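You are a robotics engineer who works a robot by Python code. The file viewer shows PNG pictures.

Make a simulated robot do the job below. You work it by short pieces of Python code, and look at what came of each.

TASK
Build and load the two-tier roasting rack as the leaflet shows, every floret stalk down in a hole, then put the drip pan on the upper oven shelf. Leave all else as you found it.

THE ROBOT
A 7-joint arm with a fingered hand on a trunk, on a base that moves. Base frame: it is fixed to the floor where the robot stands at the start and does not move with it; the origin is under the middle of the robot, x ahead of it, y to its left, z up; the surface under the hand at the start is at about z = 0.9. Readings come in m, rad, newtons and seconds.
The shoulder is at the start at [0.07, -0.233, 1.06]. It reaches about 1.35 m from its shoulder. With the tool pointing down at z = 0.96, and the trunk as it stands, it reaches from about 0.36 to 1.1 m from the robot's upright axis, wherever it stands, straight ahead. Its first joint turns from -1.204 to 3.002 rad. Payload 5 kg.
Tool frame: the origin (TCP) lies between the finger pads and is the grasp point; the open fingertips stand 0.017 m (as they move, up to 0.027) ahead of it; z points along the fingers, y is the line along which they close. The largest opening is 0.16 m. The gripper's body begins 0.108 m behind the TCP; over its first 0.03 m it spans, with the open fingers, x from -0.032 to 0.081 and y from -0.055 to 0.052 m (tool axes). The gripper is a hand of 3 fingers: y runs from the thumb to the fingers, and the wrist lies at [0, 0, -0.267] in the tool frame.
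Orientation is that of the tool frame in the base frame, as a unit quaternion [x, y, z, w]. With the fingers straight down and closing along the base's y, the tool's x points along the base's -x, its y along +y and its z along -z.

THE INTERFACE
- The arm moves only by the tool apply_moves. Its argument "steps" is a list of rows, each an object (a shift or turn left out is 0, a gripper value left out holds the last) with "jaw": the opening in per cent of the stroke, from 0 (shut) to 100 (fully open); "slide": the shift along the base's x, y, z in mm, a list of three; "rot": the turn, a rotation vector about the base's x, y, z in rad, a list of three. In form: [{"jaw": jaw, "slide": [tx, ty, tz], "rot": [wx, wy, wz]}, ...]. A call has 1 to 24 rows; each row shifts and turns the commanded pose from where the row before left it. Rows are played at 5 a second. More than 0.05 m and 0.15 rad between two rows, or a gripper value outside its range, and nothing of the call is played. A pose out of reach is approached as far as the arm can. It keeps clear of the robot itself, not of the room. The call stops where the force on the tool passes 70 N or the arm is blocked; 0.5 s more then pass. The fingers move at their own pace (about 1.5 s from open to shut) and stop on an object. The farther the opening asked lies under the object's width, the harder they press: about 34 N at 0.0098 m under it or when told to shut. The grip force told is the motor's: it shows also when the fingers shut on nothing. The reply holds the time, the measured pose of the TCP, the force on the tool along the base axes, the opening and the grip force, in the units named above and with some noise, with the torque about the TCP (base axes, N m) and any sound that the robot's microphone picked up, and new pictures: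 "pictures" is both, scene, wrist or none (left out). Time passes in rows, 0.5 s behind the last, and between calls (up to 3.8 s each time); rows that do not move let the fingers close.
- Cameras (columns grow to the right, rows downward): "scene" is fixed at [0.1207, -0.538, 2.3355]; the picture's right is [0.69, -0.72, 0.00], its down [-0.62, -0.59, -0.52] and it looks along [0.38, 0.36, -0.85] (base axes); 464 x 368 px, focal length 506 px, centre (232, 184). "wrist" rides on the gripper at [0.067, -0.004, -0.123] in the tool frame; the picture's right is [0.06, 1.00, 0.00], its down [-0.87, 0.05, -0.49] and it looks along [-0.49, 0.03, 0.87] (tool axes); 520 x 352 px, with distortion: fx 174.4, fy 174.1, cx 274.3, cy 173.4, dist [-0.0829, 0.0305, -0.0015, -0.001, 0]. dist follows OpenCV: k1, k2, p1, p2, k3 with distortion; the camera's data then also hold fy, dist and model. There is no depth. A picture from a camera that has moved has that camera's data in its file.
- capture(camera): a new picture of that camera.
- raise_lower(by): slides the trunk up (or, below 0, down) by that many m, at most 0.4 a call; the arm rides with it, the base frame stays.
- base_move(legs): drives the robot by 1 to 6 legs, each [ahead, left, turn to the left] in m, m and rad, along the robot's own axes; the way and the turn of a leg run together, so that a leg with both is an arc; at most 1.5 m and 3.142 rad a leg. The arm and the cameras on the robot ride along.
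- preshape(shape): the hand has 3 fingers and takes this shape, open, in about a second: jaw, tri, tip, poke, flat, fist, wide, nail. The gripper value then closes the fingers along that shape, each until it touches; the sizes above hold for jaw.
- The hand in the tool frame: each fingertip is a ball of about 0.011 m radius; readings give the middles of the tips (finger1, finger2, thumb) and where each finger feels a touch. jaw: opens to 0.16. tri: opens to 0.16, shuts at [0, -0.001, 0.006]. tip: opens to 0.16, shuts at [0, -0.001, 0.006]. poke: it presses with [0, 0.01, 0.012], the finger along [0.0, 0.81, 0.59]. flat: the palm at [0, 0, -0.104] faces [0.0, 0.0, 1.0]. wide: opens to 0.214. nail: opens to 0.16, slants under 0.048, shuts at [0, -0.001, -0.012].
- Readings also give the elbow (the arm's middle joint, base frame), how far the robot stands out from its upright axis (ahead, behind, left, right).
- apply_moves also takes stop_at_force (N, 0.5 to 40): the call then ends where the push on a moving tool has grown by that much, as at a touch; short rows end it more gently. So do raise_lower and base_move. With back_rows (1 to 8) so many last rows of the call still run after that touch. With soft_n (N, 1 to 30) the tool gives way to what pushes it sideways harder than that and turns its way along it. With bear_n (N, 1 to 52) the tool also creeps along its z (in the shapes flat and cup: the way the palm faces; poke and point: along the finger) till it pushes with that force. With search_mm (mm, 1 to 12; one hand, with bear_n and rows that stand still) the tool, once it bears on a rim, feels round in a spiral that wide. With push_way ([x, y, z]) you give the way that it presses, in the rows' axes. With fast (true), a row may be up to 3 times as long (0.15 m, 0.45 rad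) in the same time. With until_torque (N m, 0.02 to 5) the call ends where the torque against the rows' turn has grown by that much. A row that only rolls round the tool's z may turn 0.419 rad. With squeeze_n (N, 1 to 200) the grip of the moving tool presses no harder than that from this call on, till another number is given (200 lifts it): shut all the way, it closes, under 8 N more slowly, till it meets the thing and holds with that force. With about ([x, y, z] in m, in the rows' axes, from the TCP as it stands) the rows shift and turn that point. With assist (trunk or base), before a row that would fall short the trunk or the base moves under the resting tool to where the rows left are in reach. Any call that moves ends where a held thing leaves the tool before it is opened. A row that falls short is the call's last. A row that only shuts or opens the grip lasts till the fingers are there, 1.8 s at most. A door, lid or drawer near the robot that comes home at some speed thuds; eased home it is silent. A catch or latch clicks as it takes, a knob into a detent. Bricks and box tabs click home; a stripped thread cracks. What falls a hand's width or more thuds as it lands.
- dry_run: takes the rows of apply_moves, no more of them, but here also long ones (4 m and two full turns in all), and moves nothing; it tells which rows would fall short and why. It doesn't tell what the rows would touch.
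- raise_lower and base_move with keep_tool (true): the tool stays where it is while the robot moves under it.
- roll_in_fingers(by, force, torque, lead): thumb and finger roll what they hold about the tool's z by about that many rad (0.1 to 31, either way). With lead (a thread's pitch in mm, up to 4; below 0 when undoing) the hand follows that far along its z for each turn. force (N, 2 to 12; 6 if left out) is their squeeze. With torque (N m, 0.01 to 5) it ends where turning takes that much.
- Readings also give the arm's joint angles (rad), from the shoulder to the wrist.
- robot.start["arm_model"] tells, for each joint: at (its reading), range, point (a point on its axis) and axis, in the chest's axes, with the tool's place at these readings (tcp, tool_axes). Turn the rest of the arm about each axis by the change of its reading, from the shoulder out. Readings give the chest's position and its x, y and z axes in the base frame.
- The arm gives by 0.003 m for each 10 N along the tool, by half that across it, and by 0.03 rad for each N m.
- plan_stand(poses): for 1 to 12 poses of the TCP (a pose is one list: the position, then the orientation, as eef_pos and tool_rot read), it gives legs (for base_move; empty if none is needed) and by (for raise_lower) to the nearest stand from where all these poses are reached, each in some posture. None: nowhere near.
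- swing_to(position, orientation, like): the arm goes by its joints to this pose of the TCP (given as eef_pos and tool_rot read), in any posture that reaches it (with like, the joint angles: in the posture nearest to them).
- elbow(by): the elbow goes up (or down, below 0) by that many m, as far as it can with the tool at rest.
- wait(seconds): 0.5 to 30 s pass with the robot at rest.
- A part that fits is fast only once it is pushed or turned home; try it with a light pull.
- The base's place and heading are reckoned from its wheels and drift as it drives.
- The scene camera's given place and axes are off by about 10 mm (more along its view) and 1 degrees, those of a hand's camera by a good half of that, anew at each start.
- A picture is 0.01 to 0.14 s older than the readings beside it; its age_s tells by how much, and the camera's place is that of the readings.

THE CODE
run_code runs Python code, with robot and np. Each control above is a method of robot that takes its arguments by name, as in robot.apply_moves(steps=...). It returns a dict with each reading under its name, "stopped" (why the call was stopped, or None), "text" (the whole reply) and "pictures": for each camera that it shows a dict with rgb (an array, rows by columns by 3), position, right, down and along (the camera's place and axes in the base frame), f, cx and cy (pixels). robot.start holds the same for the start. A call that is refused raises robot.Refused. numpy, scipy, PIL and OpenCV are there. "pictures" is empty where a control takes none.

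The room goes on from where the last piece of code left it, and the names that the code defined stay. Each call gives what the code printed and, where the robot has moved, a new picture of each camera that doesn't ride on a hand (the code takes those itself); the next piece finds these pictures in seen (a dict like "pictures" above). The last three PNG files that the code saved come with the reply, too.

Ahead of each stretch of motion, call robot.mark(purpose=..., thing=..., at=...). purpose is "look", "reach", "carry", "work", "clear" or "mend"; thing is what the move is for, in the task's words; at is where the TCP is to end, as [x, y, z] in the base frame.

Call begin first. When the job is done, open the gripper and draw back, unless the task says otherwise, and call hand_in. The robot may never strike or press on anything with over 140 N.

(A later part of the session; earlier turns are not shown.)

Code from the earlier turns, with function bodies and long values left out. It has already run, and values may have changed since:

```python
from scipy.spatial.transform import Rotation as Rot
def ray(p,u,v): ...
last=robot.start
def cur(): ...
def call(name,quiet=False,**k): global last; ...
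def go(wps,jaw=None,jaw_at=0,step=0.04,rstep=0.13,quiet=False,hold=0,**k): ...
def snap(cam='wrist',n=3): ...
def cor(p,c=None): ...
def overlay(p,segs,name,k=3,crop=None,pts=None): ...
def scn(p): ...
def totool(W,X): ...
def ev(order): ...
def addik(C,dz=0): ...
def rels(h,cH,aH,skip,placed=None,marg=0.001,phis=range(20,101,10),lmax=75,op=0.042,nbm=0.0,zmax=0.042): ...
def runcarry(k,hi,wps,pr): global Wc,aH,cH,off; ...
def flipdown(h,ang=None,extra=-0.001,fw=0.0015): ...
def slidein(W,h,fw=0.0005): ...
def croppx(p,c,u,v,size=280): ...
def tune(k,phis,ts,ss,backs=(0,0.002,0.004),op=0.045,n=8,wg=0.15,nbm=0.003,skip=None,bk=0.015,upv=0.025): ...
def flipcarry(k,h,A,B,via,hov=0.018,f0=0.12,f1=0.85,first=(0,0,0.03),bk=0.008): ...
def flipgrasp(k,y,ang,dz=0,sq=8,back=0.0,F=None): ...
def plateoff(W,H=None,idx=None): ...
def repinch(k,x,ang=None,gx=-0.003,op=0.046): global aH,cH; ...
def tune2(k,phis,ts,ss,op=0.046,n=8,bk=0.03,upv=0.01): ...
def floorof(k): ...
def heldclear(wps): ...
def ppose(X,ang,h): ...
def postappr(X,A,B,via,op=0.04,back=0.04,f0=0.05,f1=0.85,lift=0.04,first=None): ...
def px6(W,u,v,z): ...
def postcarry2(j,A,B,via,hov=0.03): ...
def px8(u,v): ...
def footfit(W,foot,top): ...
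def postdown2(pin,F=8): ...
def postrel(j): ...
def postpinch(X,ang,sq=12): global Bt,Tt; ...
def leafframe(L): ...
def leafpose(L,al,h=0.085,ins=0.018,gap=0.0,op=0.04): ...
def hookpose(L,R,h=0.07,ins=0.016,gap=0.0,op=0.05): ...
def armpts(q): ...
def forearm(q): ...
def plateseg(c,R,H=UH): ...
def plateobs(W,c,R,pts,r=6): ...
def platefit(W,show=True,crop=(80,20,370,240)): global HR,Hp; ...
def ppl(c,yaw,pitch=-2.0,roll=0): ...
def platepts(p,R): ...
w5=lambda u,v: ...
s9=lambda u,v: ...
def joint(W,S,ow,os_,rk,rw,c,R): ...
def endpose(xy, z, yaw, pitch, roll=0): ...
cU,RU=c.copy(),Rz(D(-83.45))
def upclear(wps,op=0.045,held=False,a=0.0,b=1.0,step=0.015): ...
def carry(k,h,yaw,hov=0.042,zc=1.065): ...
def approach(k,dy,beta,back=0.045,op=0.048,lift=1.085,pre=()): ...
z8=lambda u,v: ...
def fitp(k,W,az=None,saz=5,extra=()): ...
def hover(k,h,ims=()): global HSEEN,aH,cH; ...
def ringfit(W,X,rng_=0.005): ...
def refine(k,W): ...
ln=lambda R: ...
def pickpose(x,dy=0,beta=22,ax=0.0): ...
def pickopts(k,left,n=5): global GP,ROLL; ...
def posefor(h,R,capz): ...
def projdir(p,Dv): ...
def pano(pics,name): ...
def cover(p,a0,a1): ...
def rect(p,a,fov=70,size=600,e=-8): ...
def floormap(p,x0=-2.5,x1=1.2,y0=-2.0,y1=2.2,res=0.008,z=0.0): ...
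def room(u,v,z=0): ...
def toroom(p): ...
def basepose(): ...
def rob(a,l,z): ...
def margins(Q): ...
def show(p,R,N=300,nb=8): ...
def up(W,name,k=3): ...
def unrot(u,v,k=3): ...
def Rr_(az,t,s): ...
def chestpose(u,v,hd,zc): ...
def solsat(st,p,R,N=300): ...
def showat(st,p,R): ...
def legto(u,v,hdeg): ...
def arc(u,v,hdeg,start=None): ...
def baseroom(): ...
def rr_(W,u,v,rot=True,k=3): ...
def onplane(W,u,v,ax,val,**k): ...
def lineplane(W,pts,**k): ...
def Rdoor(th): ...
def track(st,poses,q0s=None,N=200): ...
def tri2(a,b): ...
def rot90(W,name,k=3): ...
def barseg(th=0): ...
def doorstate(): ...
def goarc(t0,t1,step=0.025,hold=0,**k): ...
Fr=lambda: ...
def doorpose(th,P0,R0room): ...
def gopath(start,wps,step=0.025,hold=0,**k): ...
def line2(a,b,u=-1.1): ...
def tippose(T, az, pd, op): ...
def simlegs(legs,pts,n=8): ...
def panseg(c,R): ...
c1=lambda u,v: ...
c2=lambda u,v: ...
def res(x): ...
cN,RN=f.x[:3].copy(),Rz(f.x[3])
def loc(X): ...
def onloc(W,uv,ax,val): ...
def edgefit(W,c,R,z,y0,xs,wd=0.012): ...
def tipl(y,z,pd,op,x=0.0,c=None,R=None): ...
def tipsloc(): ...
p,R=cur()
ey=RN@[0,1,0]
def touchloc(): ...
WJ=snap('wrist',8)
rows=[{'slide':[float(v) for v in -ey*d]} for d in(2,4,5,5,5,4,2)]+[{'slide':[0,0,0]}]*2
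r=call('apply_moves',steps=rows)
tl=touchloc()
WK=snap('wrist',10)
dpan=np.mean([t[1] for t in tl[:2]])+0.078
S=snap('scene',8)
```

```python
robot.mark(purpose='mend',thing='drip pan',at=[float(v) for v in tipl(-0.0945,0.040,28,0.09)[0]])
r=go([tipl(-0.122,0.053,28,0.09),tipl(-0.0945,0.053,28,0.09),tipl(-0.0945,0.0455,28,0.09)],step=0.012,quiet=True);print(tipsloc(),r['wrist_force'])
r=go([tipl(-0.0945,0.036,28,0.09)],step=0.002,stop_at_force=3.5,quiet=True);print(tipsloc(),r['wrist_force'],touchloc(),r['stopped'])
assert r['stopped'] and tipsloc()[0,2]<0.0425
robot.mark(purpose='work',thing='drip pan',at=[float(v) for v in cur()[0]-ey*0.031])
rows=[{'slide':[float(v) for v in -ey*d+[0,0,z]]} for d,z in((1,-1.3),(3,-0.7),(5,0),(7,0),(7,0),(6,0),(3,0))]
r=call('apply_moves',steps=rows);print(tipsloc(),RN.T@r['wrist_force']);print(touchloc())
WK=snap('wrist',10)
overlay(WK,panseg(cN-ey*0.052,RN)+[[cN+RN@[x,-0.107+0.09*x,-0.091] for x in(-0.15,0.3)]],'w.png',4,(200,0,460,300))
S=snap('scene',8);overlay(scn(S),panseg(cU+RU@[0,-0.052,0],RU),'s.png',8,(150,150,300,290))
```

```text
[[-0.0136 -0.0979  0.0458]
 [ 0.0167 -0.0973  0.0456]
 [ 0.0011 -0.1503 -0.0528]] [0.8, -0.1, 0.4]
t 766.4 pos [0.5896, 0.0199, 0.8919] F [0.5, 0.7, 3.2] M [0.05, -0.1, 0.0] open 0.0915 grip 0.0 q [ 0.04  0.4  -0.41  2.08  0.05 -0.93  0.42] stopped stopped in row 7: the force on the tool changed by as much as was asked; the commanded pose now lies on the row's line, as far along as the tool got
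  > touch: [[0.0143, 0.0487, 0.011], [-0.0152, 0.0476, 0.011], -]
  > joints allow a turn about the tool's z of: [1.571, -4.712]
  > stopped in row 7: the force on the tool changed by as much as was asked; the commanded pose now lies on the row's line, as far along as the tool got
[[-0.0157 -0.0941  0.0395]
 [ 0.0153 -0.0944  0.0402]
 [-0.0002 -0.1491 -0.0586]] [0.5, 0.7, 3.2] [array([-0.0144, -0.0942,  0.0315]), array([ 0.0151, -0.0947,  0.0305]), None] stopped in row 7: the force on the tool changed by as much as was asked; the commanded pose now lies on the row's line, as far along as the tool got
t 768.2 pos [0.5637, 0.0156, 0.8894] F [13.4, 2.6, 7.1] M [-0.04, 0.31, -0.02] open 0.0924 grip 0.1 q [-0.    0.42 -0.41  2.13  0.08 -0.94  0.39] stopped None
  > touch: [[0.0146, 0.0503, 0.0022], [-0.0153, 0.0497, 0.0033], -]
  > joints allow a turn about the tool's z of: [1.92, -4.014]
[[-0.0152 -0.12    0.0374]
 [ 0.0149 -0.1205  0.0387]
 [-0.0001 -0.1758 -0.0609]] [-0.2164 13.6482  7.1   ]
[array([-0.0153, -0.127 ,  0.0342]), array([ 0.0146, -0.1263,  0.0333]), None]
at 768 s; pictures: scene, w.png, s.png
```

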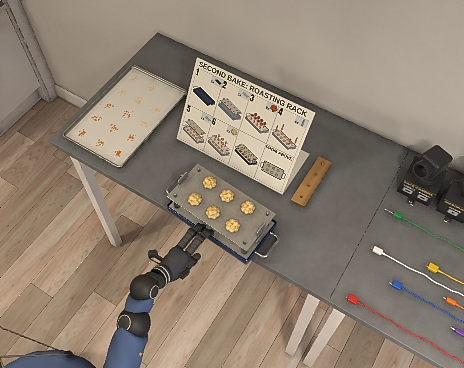

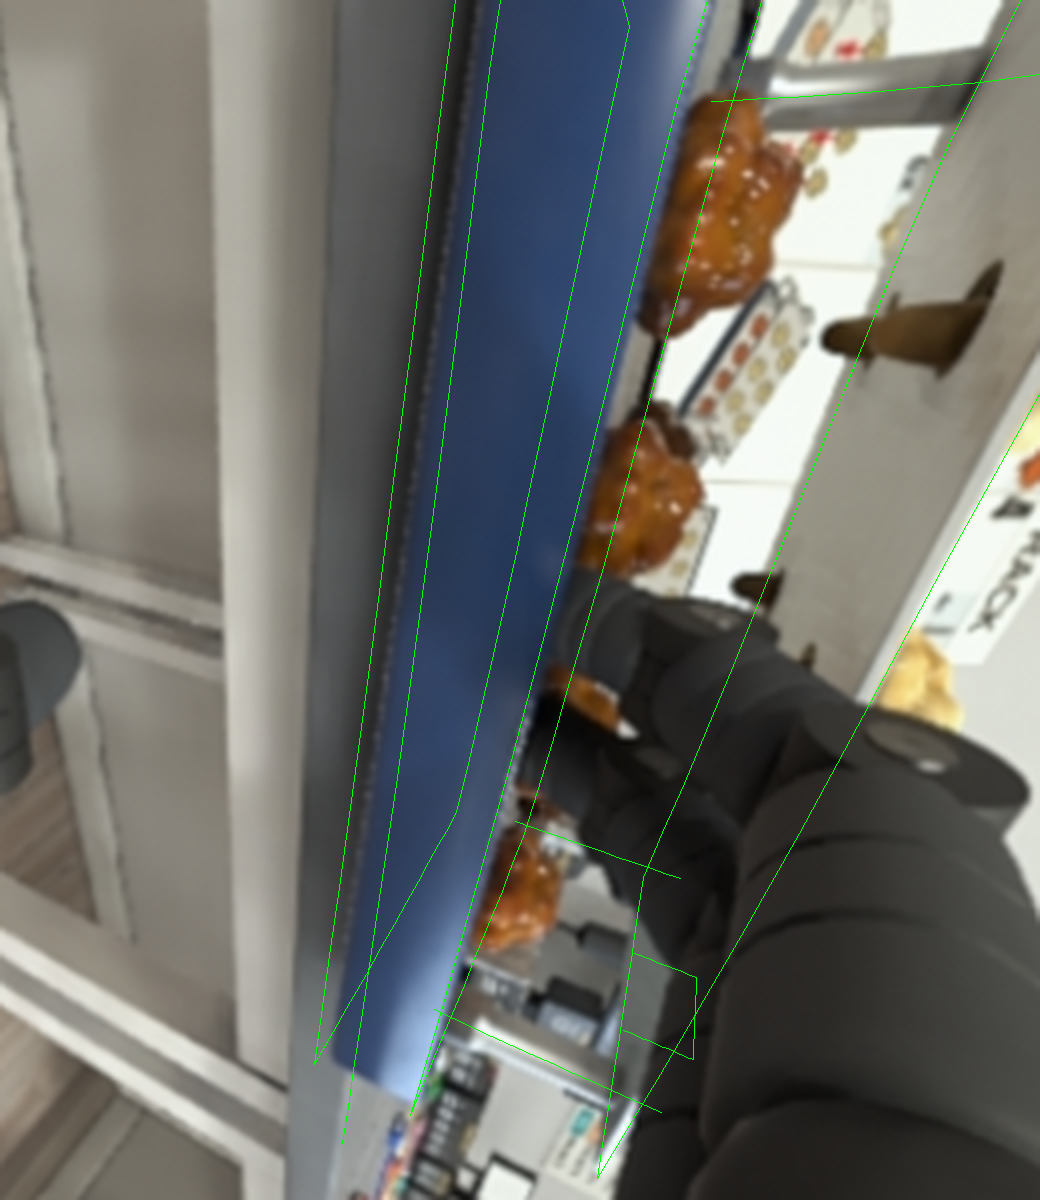

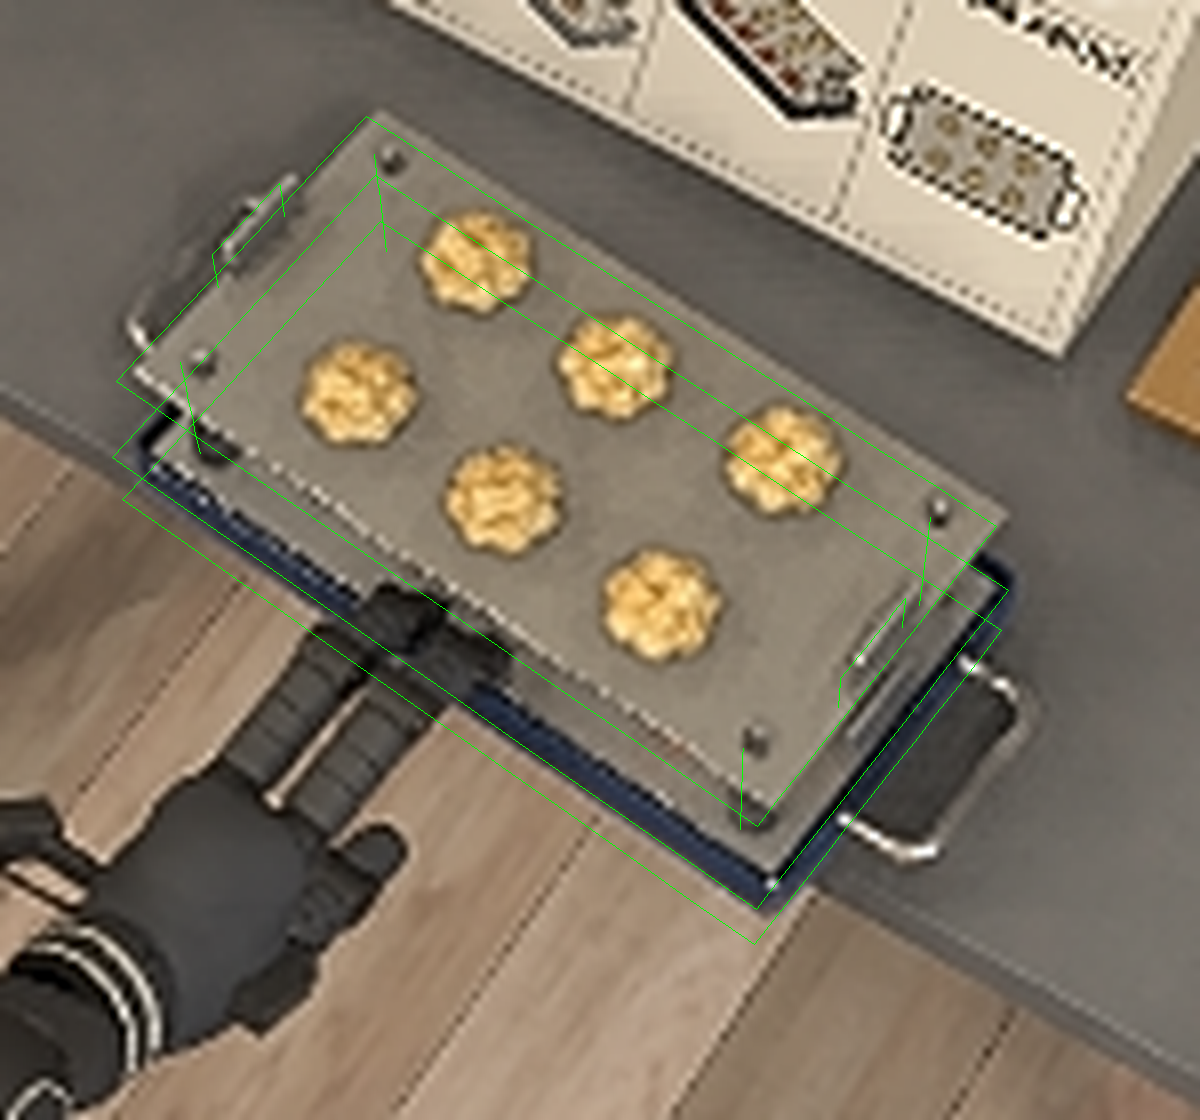

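```python
cN0=cN.copy();cN=cN0-ey*0.0487
def keyrows(keys,start=None,n=None):
    # keys: list of (y,z,pd,op,nrows) for the upper fingertips; rows carry the jaw along
    rows=[];prev=cur() if start is None else start;k0=keys[0];op0=k0[3]
    for a,b in zip(keys[:-1],keys[1:]):
        for s in np.arange(1,b[4]+1)/b[4]:
            k=np.array(a[:4])*(1-s)+np.array(b[:4])*s;p,R=tipl(*k)
            row={'slide':[float(v) for v in (p-prev[0])*1000],'rot':[float(v) for v in Rot.from_matrix(R@prev[1].T).as_rotvec()]}
            if abs(k[3]-op0)>=0.0031 or (s==1 and k[3]!=op0):row['jaw']=float(k[3]/0.16*100);op0=k[3]
            rows.append(row);prev=(p,R)
    return rows
robot.mark(purpose='reach',thing='drip pan',at=[float(v) for v in tipl(-0.07,0.05,3,0.045)[0]])
r=call('apply_moves',quiet=True,steps=[{'slide':[float(v) for v in ey*4+[0,0,1]]},{'slide':[float(v) for v in ey*3+[0,0,3]]},{'slide':[0,0,5]},{'slide':[0,0,4]}])
print(tipsloc(),r['wrist_force'],touchloc())
t=tipsloc()[:2].mean(0)
rows=keyrows([(t[1],t[2],28,0.09,0),(-0.072,0.052,5,0.05,10),(-0.071,0.050,3,0.045,1)])
r=call('apply_moves',steps=rows);print(tipsloc(),touchloc())
WK=snap('wrist',10)
overlay(WK,panseg(cN,RN)+[[cN0+RN@[x,-0.107+0.09*x,z] for x in(-0.15,0.3)] for z in(-0.091,-0.121)],'w.png',4,(160,0,460,300))
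```

```text
[[-0.0143 -0.0732  0.0458]
 [ 0.0145 -0.0744  0.0468]
 [ 0.0004 -0.1253 -0.0468]] [-0.2, 1.2, -0.8] []
t 772.2 pos [0.5899, 0.0207, 0.9145] F [0.7, 0.6, -0.3] M [-0.04, 0.0, 0.0] open 0.0451 grip 0.1 q [-0.06  0.38 -0.45  2.    0.31 -0.33  0.24] stopped None
  > joints allow a turn about the tool's z of: [2.967, -3.491]
[[-0.0163 -0.07    0.0485]
 [ 0.0138 -0.0702  0.0489]
 [-0.001  -0.0748 -0.0176]] []
at 772 s; pictures: scene, w.png
```

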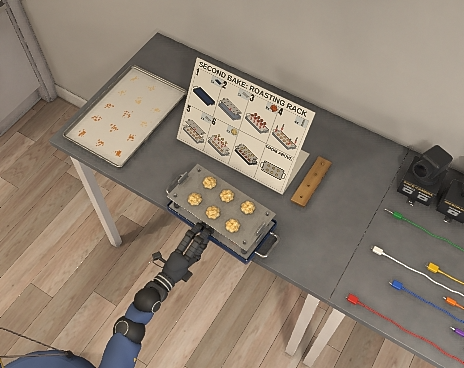

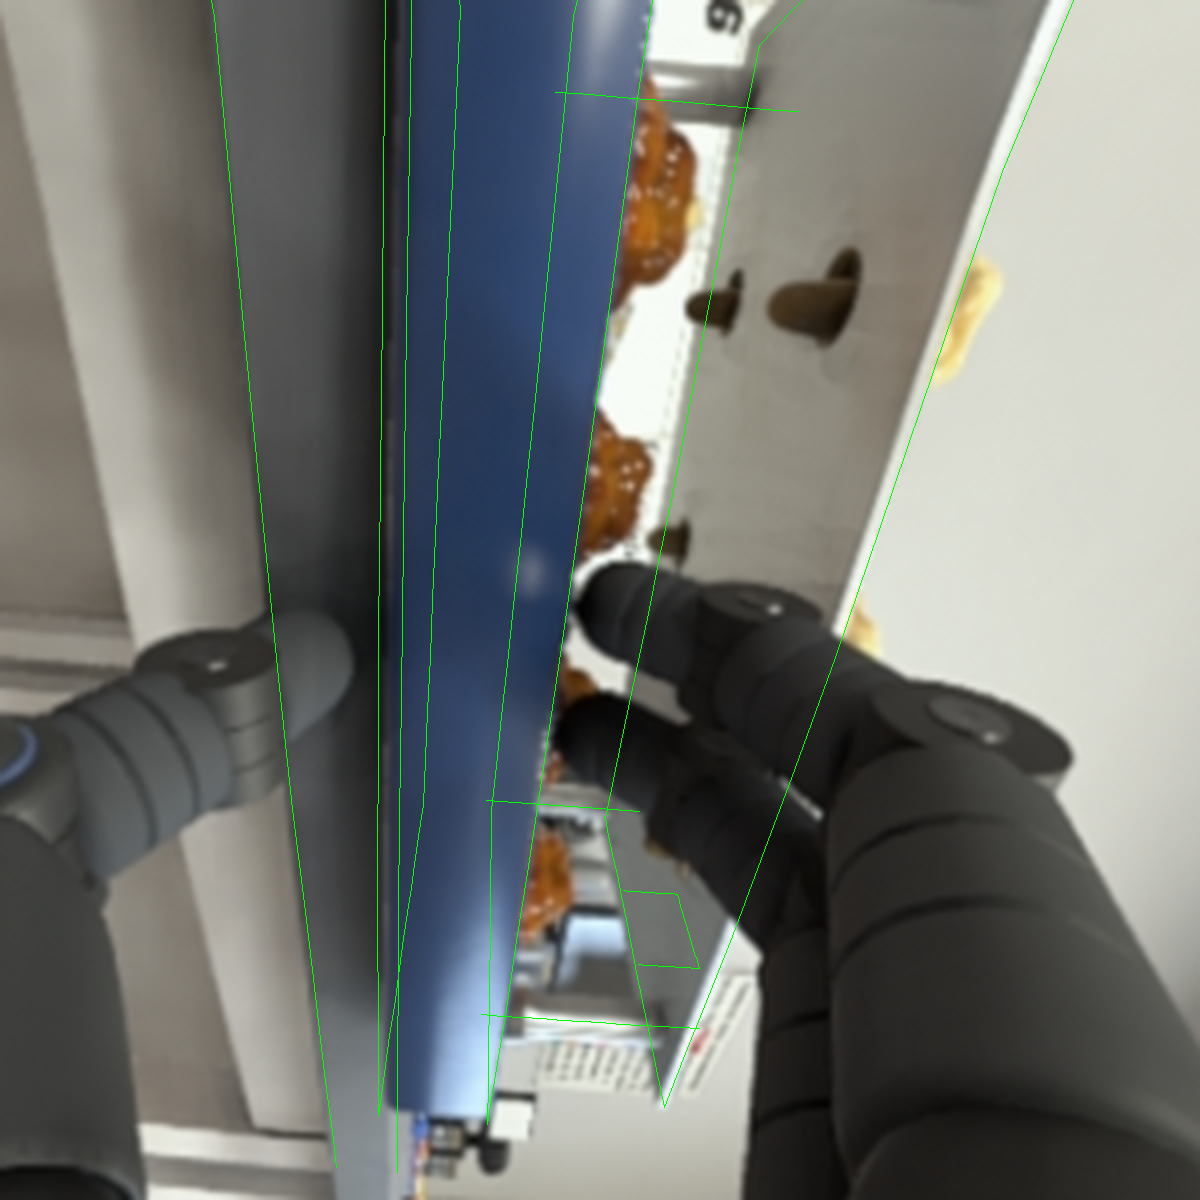

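```python
r=go([tipl(-0.068,0.050,1,0.045)],step=0.01,quiet=True);print(tipsloc(),touchloc(),r['wrist_force'])
r=call('apply_moves',steps=[{'jaw':0}]*4,squeeze_n=25);print(tipsloc(),touchloc(),RN.T@r['mean force'],RN.T@r['moment'])
WK=snap('wrist',6)
overlay(WK,panseg(cN,RN),'w.png',4,(160,0,460,300))
```

```text
[[-0.0159 -0.0709  0.0484]
 [ 0.0142 -0.071   0.0487]
 [-0.0003 -0.0751 -0.0187]] [None, None, array([-0.0072, -0.0614, -0.023 ])] [-9.4, -1.8, -0.1]
t 775.4 pos [0.5897, 0.0203, 0.9142] F [-5.8, -1.0, 0.1] M [-0.13, 0.4, 0.08] open 0.0306 grip 25.2 q [-0.06  0.38 -0.45  1.99  0.31 -0.31  0.24] stopped None
  > mean force: [-8.46, -1.47, -1.84]
  > touch: [[0.0159, 0.0181, 0.0017], [-0.015, 0.0182, -0.0003], [0.0033, -0.0191, 0.0079]]
  > joints allow a turn about the tool's z of: [2.967, -3.491]
[[-0.0153 -0.0724  0.0391]
 [ 0.0146 -0.0718  0.038 ]
 [-0.0006 -0.0756 -0.0074]] [array([-0.0163, -0.0756,  0.0341]), array([ 0.0146, -0.0776,  0.0341]), array([-0.0039, -0.0706, -0.0034])] [-0.0322 -8.5867 -1.84  ] [-0.4166 -0.058   0.08  ]
at 775 s; pictures: scene, w.png
```

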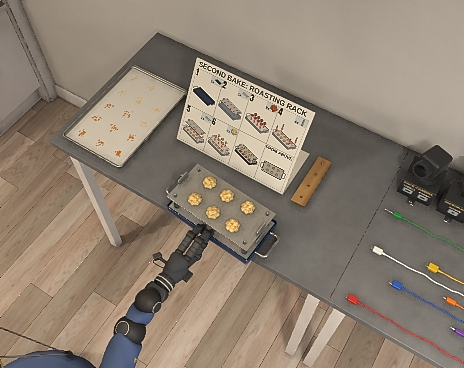

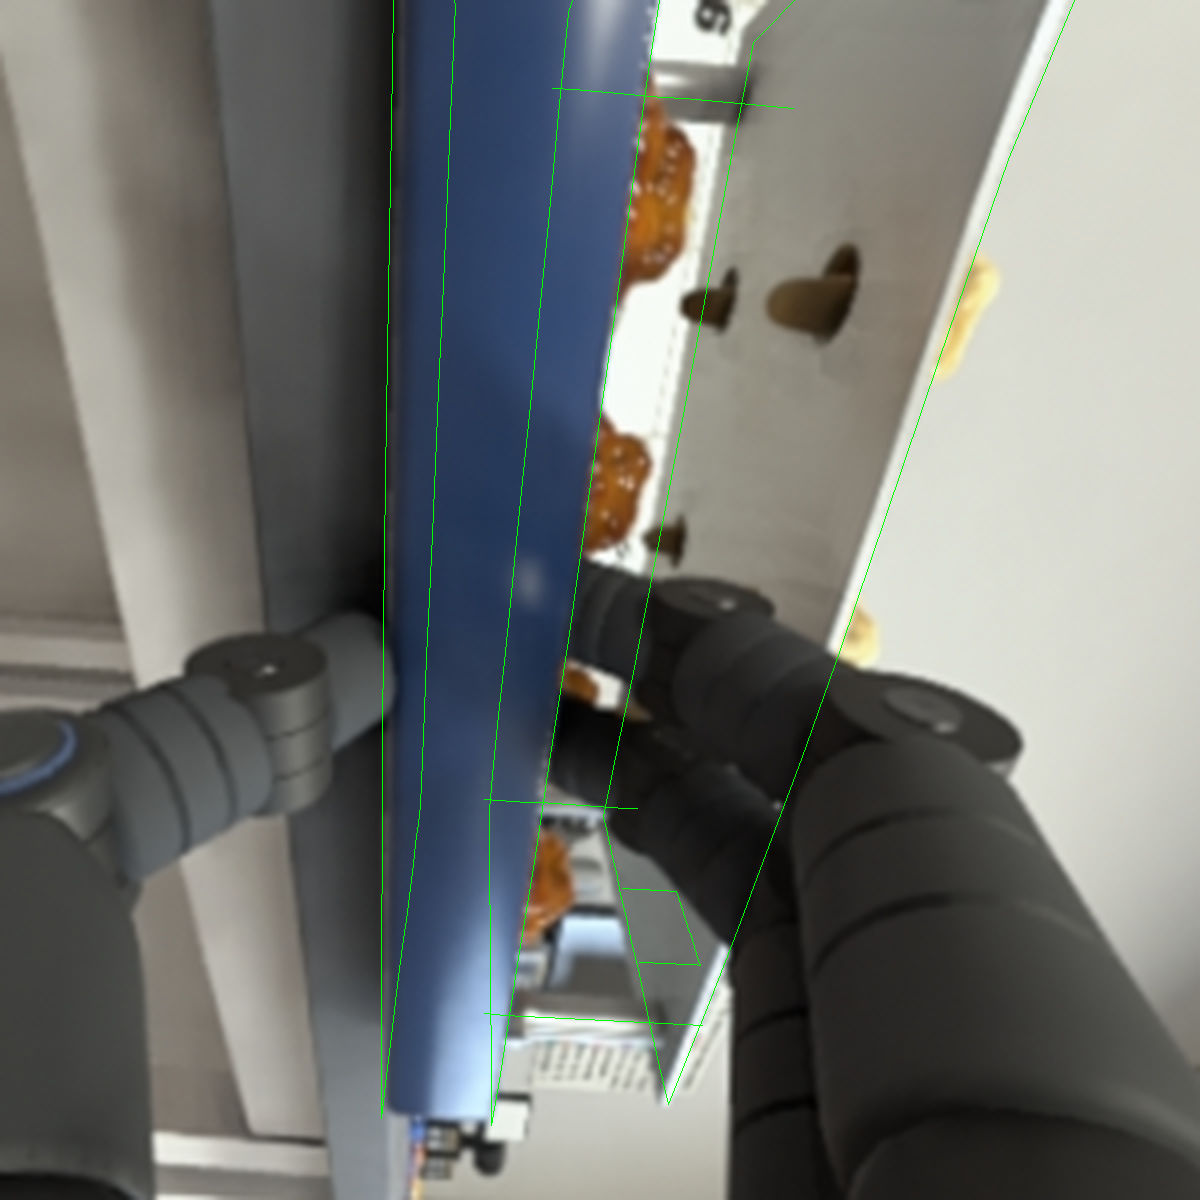

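```python
robot.mark(purpose='work',thing='drip pan',at=[float(v) for v in cur()[0]-ey*0.026])
rows=[{'slide':[float(v) for v in -ey*d+[0,0,z]]} for d,z in((3,0),(4,0.3),(5,0.3),(4,0),(2,0))]
r=call('apply_moves',steps=rows);print(tipsloc(),touchloc(),RN.T@r['wrist_force'],RN.T@r['moment'])
WK=snap('wrist',6)
overlay(WK,panseg(cN-ey*0.011,RN),'w.png',4,(160,0,460,300))
```

```text
t 776.9 pos [0.5774, 0.0181, 0.9141] F [7.4, 0.0, -0.1] M [-0.05, 0.27, 0.02] open 0.0295 grip 24.6 q [-0.09  0.39 -0.44  2.01  0.32 -0.3   0.23] stopped None
  > touch: [[0.0149, 0.0187, -0.0002], [-0.0152, 0.0185, -0.0001], [-0.0004, -0.0141, 0.0031]]
  > joints allow a turn about the tool's z of: [2.967, -3.491]
[[-0.0157 -0.0845  0.038 ]
 [ 0.0148 -0.0843  0.038 ]
 [-0.0006 -0.0881 -0.0075]] [array([-0.0153, -0.09  ,  0.0346]), array([ 0.0148, -0.0899,  0.0343]), array([-0.0001, -0.0877,  0.0017])] [ 1.2942  7.286  -0.1   ] [-0.2746 -0.002   0.02  ]
at 777 s; pictures: scene, w.png
```

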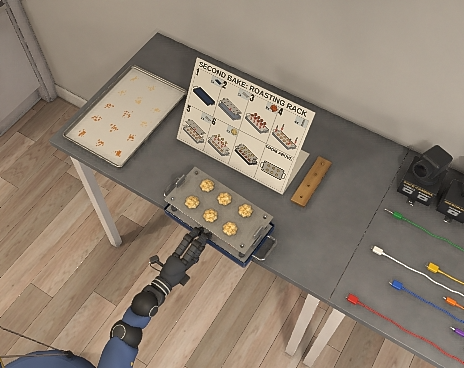

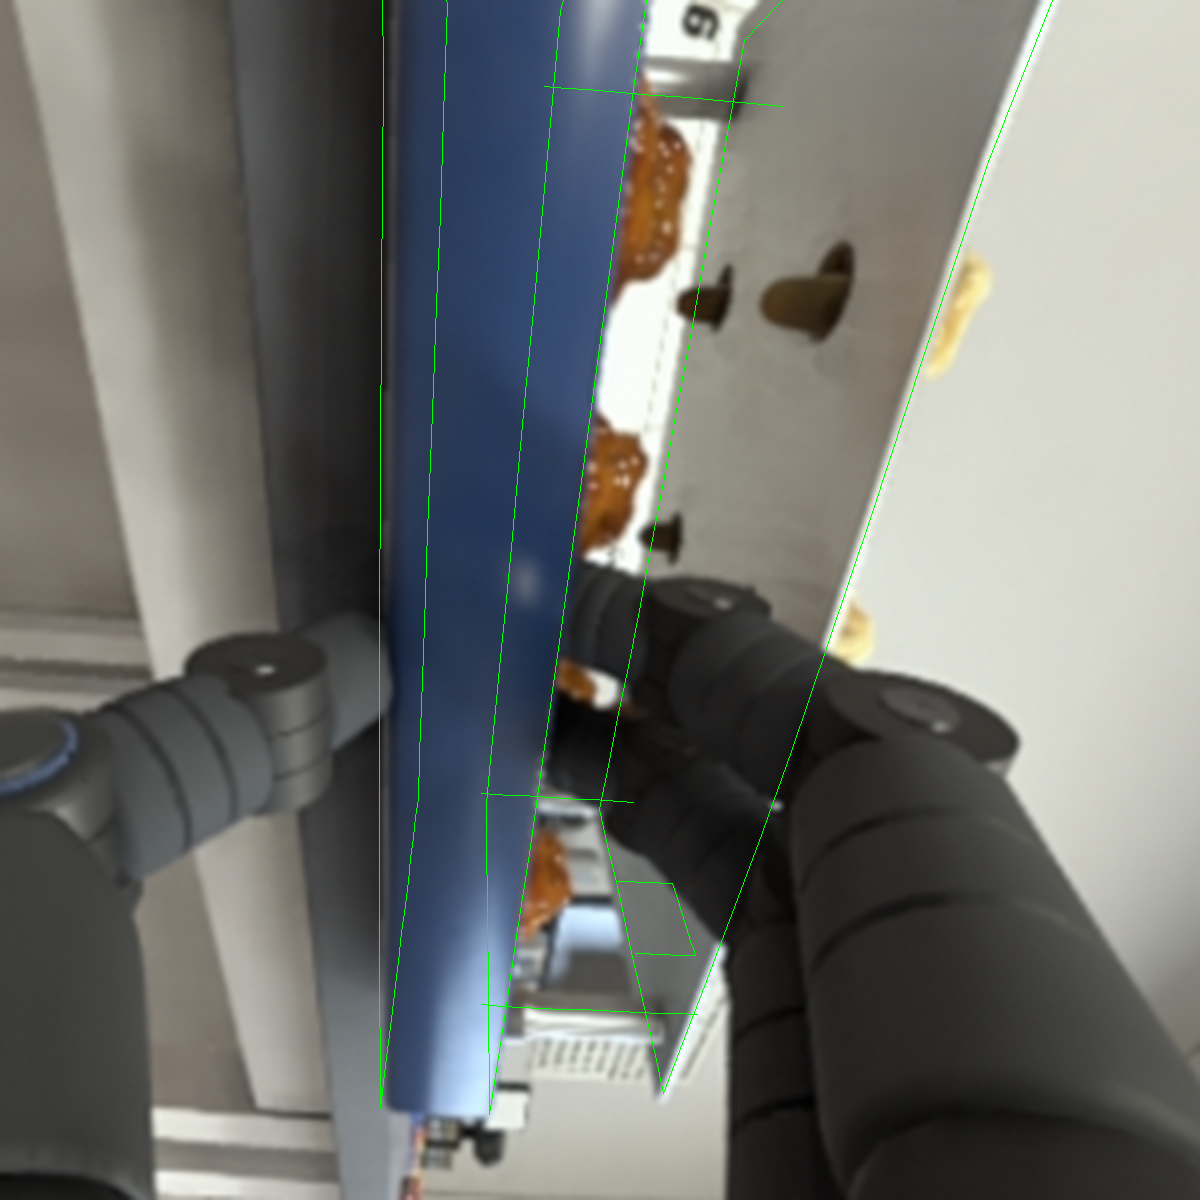

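```python
rows=[{'slide':[float(v) for v in -ey*d]} for d in(2,4,4,3,1)]+[{'slide':[0,0,0]}]+[{'slide':[float(v) for v in ey*1.2]}]*2+[{'slide':[0,0,0]}]*2
r=call('apply_moves',steps=rows);print(tipsloc(),touchloc(),RN.T@r['mean force'],RN.T@r['moment'])
tl=touchloc();dp=(tl[0][1]+tl[1][1])/2+0.078;print(dp)
WK=snap('wrist',10)
overlay(WK,panseg(cN+ey*dp,RN),'w.png',4,(160,0,460,300))
S=snap('scene',8);overlay(scn(S),panseg(cU+RU@[0,dp-0.0487,0],RU),'s.png',8,(140,150,290,290))
```

```text
t 779.0 pos [0.5633, 0.0145, 0.9147] F [1.1, -0.3, 0.5] M [-0.07, 0.21, -0.04] open 0.0289 grip 25.1 q [-0.11  0.39 -0.44  2.03  0.33 -0.29  0.23] stopped None
  > mean force: [2.32, -0.66, -0.13]
  > touch: [[0.0146, 0.0166, 0.0005], [-0.0147, 0.0173, 0.0004], [-0.0003, -0.0143, 0.0019]]
  > joints allow a turn about the tool's z of: [2.793, -3.491]
[[-0.0146 -0.0991  0.0386]
 [ 0.0159 -0.0985  0.0377]
 [ 0.0005 -0.1025 -0.0069]] [array([-0.0139, -0.1039,  0.0331]), array([ 0.0154, -0.104 ,  0.0337]), array([ 0.0008, -0.1034,  0.0021])] [ 1.0556  2.1688 -0.13  ] [-0.219  -0.0322 -0.04  ]
-0.02595
at 779 s; pictures: scene, w.png, s.png
```

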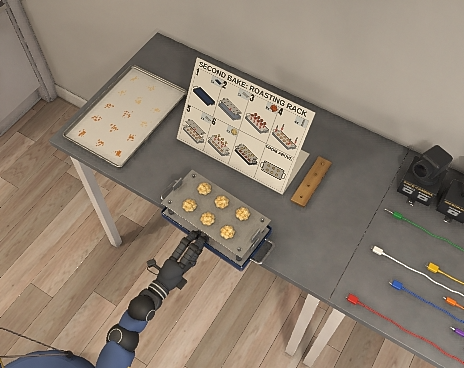

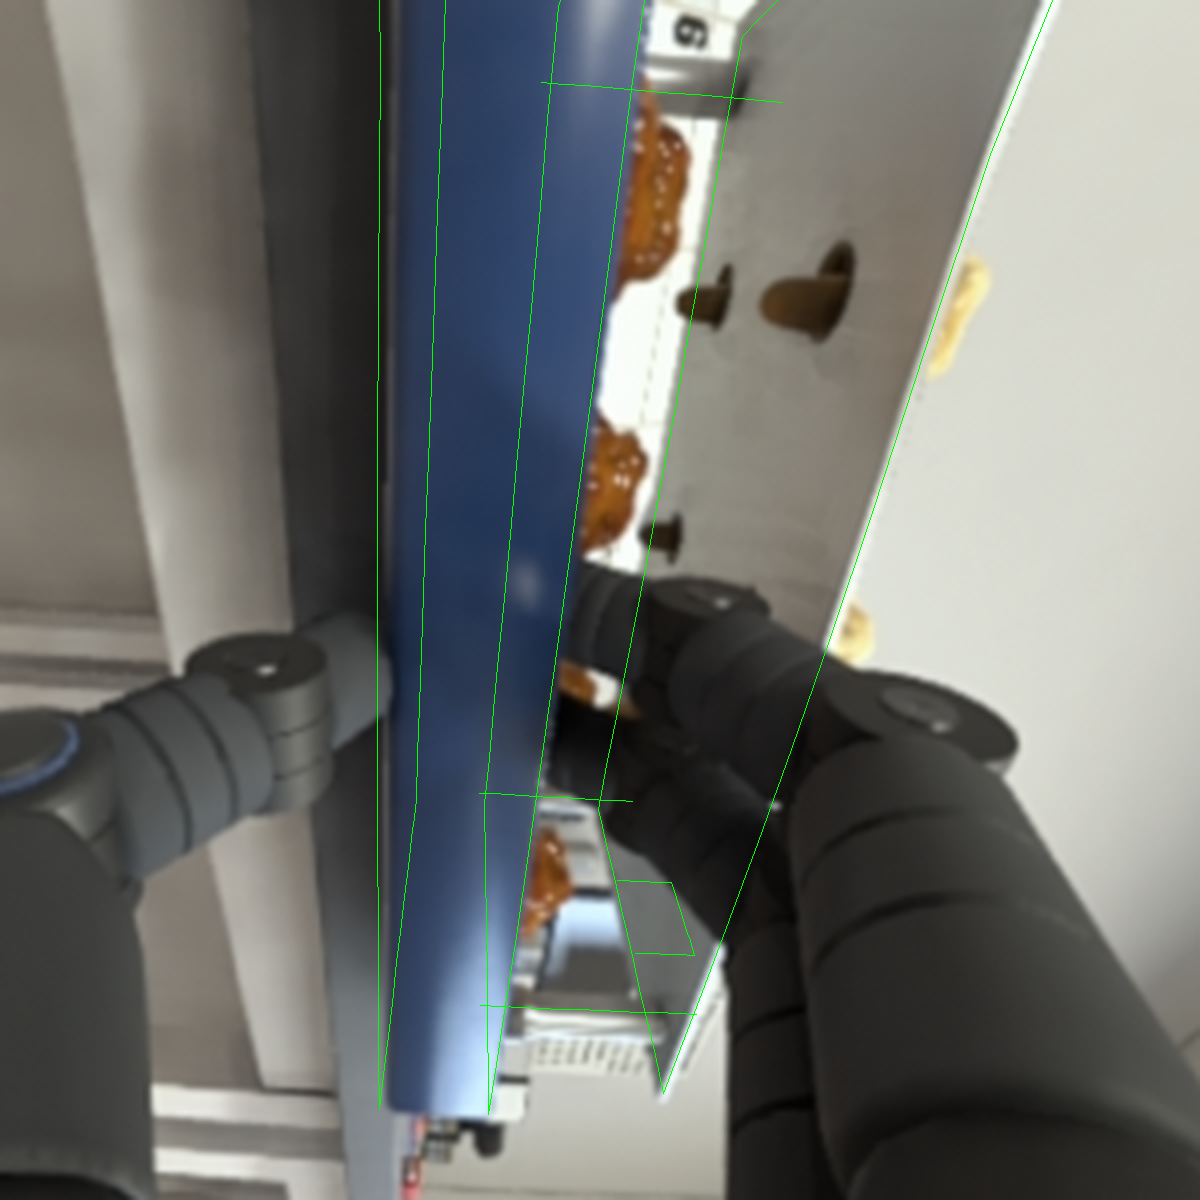

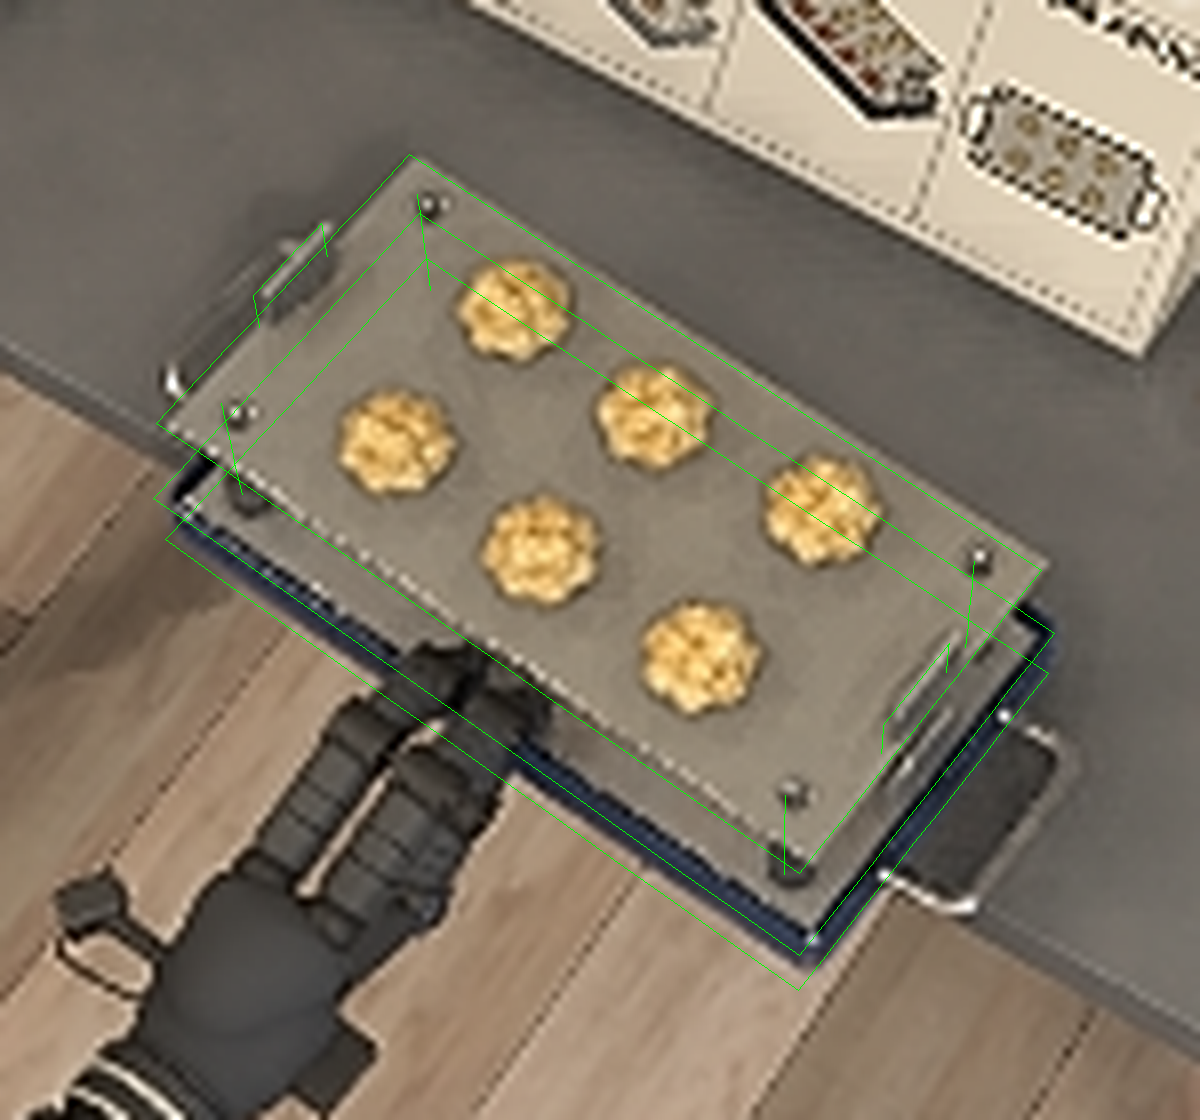

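```python
def ontool(W,u,v,x):
    pc=cor(W);o=totool(W,pc['position']);d=W['R'].T@ray(pc,(u+.5)/4-.5+160,(v+.5)/4-.5);return np.round(o+d*(x-o[0])/d[0],4)
print(WK['tips'])
for x in(0.009,0.012):print('thumb knuckles',ontool(WK,258,660,x),ontool(WK,20,752,x+0.003))
for x in(0.024,0.027):print('finger knuckles',ontool(WK,712,598,x),ontool(WK,915,712,x+0.003))
overlay(WK,[[WK['tcp']+WK['R']@(t+0.011*np.array([0,np.cos(a),np.sin(a)])) for a in np.linspace(0,2*np.pi,17)] for t in WK['tips']],'w.png',8,(170,120,400,230))
```

```text
[[ 0.0153  0.0223  0.0052]
 [-0.0152  0.0215  0.0057]
 [ 0.     -0.0233  0.003 ]]
thumb knuckles [ 0.009  -0.0381 -0.0099] [ 0.012  -0.0626 -0.0473]
thumb knuckles [ 0.012  -0.0365 -0.0156] [ 0.015  -0.0596 -0.0514]
finger knuckles [ 0.024   0.0472 -0.0035] [ 0.027   0.0595 -0.0498]
finger knuckles [ 0.027   0.0438 -0.0115] [ 0.03    0.0549 -0.0552]
at 779 s; pictures: w.png
```

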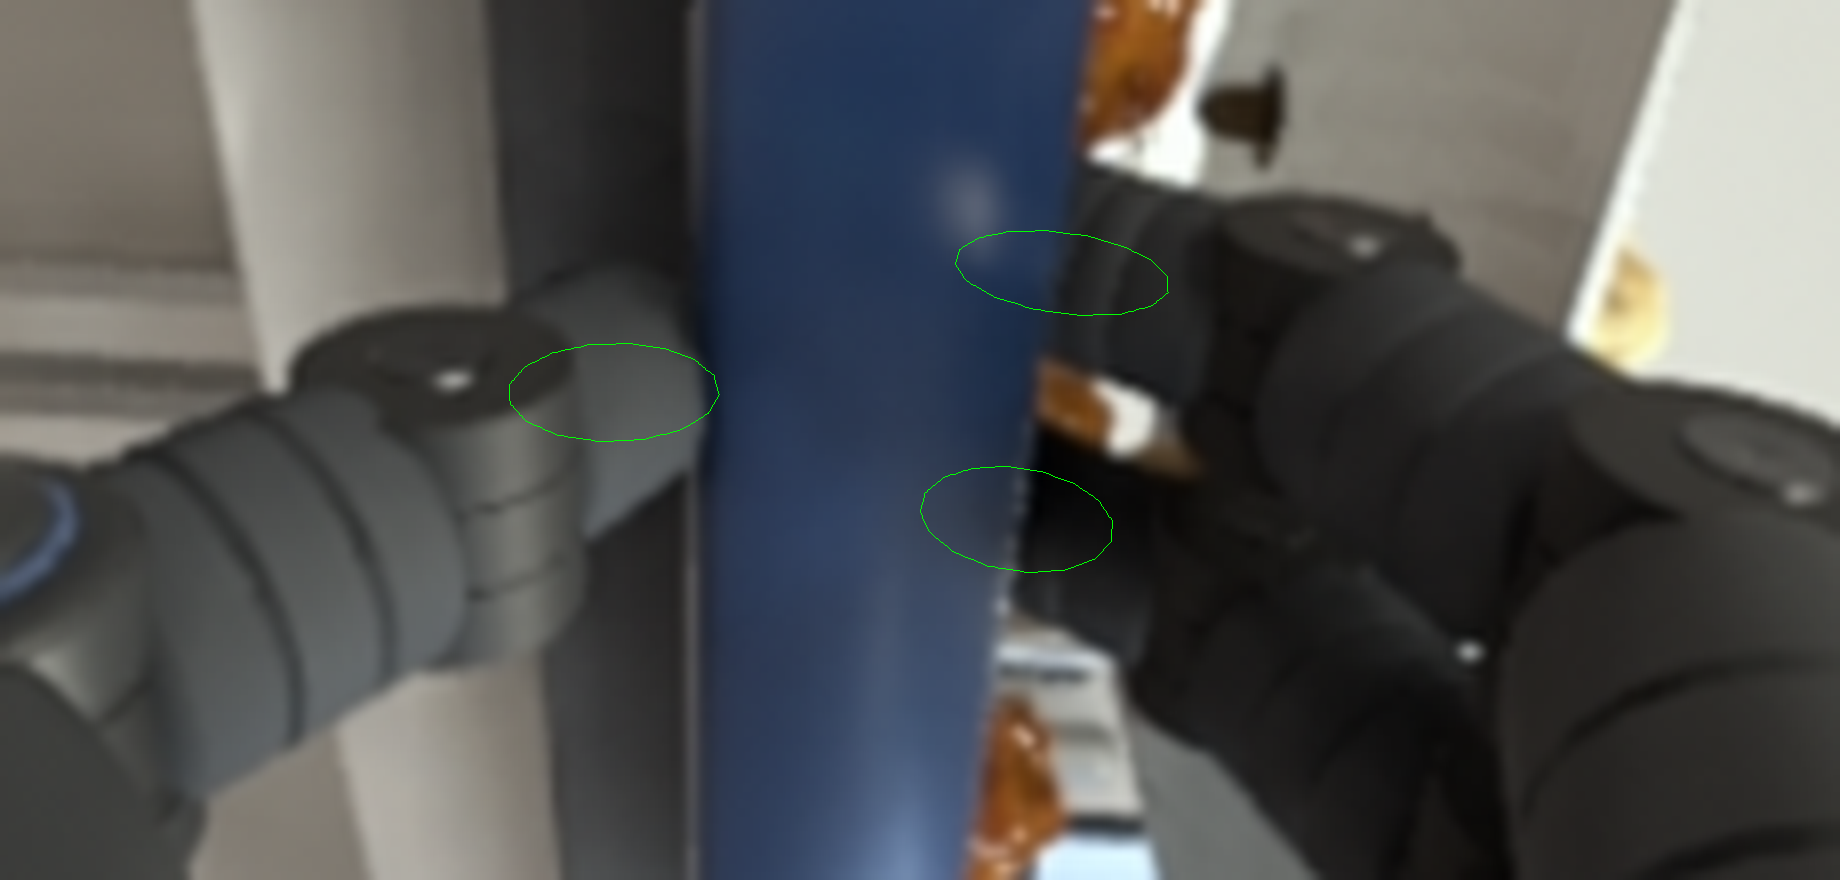

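```python
cN=cN+ey*dp
pG,RGp=tipl(-0.0705,0.039,-21,0.028)
robot.mark(purpose='reach',thing='drip pan',at=[float(v) for v in pG])
r=call('apply_moves',quiet=True,steps=[{'jaw':27}]*2);print(tipsloc(),touchloc(),r['wrist_force'])
r=go([(pG,RGp)],step=0.01,rstep=0.06,hold=1);print(tipsloc(),touchloc())
e_=pG-cur()[0];print(RN.T@e_)
WK=snap('wrist',10)
overlay(WK,panseg(cN,RN),'w.png',4,(160,0,460,300))
```

```text
[[-0.0151 -0.071   0.049 ]
 [ 0.0149 -0.071   0.0485]
 [-0.0006 -0.0733 -0.017 ]] [] [-0.6, -0.6, 0.2]
t 782.7 pos [0.5744, 0.017, 0.9134] F [-0.4, -0.5, -0.2] M [0.03, 0.0, -0.01] open 0.0436 grip 0.1 q [-0.09  0.32 -0.46  1.79  0.41  0.29  0.25] stopped None
  > joints allow a turn about the tool's z of: [2.967, -3.491]
[[-0.0145 -0.0737  0.0476]
 [ 0.0155 -0.0734  0.0472]
 [-0.     -0.0505 -0.0142]] []
[-0.0001  0.0002 -0.0012]
at 783 s; pictures: scene, w.png
```

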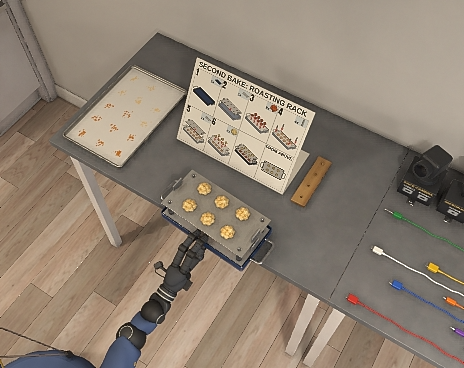

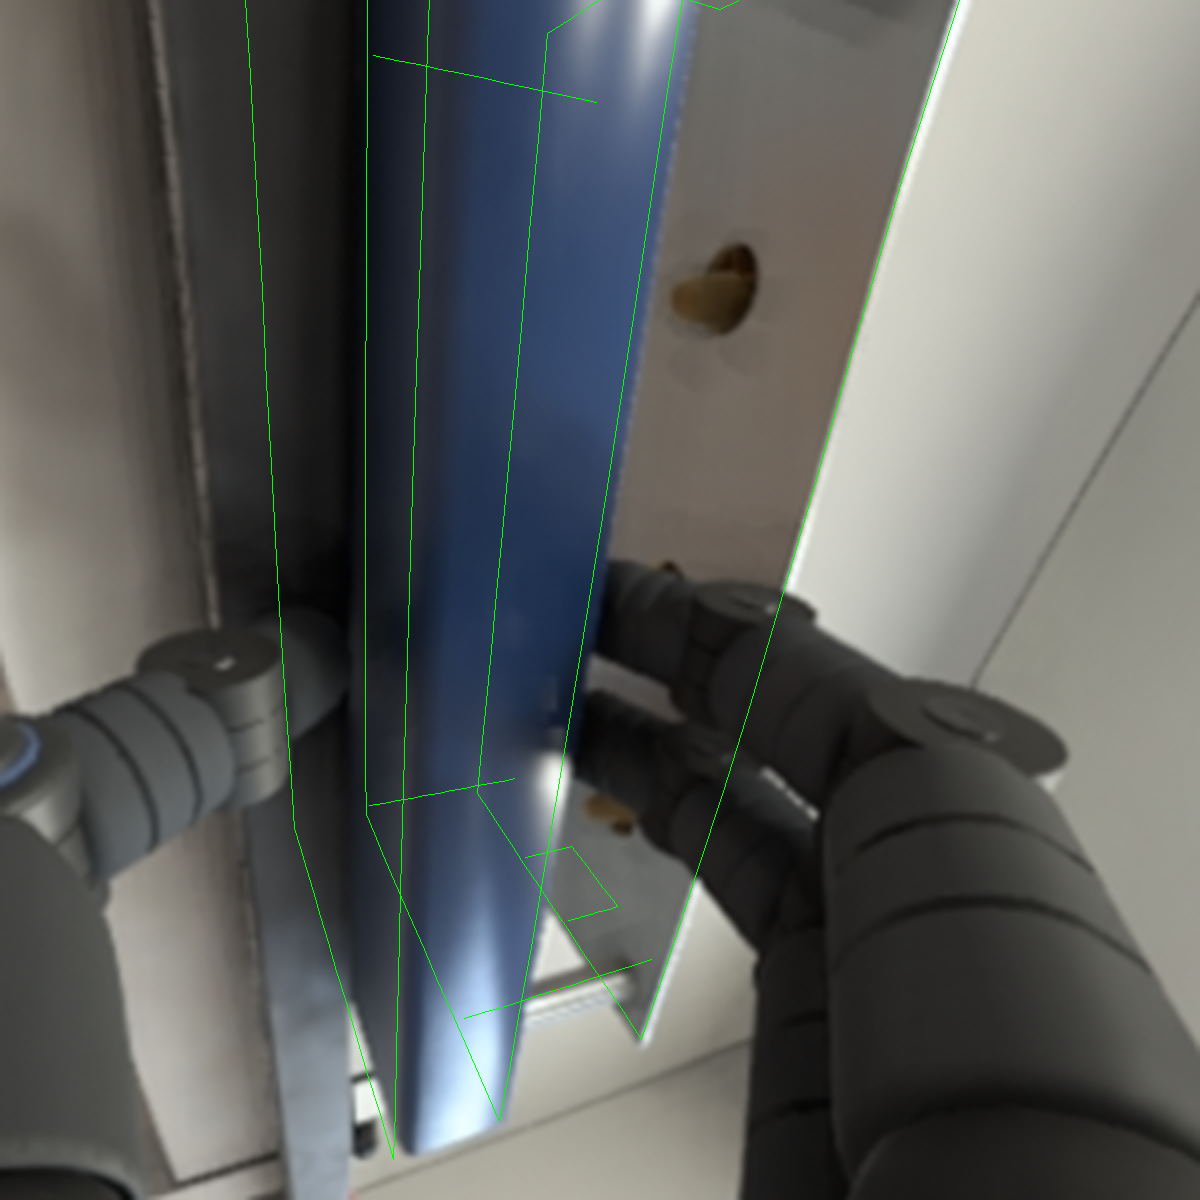

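```python
r=call('apply_moves',steps=[{'jaw':0}]*3,squeeze_n=10);print(tipsloc(),touchloc(),RN.T@r['mean force'],RN.T@r['moment'])
r=call('apply_moves',steps=[{'jaw':0}]*3,squeeze_n=200);print(tipsloc(),touchloc(),RN.T@r['mean force'],RN.T@r['moment'])
WK=snap('wrist',10)
overlay(WK,panseg(cN,RN),'w.png',4,(160,0,460,300))
```

```text
t 784.2 pos [0.5752, 0.0165, 0.914] F [1.8, 1.2, 0.7] M [-0.06, 0.2, 0.01] open 0.0308 grip 9.9 q [-0.09  0.33 -0.46  1.79  0.4   0.28  0.25] stopped None
  > mean force: [1.0, 0.28, 0.64]
  > touch: [[0.0148, 0.0248, -0.005], [-0.0142, 0.0234, -0.0055], [0.0008, -0.0169, 0.0077]]
  > joints allow a turn about the tool's z of: [2.967, -3.491]
[[-0.0146 -0.0696  0.041 ]
 [ 0.0155 -0.0699  0.0412]
 [ 0.0001 -0.0542 -0.0068]] [array([-0.014 , -0.0804,  0.0371]), array([ 0.015 , -0.0803,  0.0356]), array([-0.0001, -0.0536,  0.0027])] [-0.1008  1.0336  0.64  ] [-0.2074 -0.0241  0.01  ]
t 784.9 pos [0.5752, 0.0175, 0.9129] F [7.0, 1.5, 0.8] M [-0.1, 0.6, -0.02] open 0.0291 grip 34.2 q [-0.09  0.33 -0.46  1.8   0.4   0.27  0.24] stopped None
  > mean force: [4.36, 0.58, 0.82]
  > touch: [[0.0146, 0.022, -0.0027], [-0.0149, 0.0214, -0.0036], [0.0002, -0.0157, 0.0061]]
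  > joints allow a turn about the tool's z of: [2.967, -3.491]
[[-0.0157 -0.0685  0.0381]
 [ 0.015  -0.0693  0.0388]
 [ 0.0001 -0.0558 -0.0068]] [array([-0.0148, -0.0769,  0.0343]), array([ 0.0147, -0.0774,  0.0335]), array([-0.0005, -0.0555,  0.002 ])] [0.1915 4.3942 0.82  ] [-0.6082  0.0065 -0.02  ]
at 785 s; pictures: scene, w.png
```

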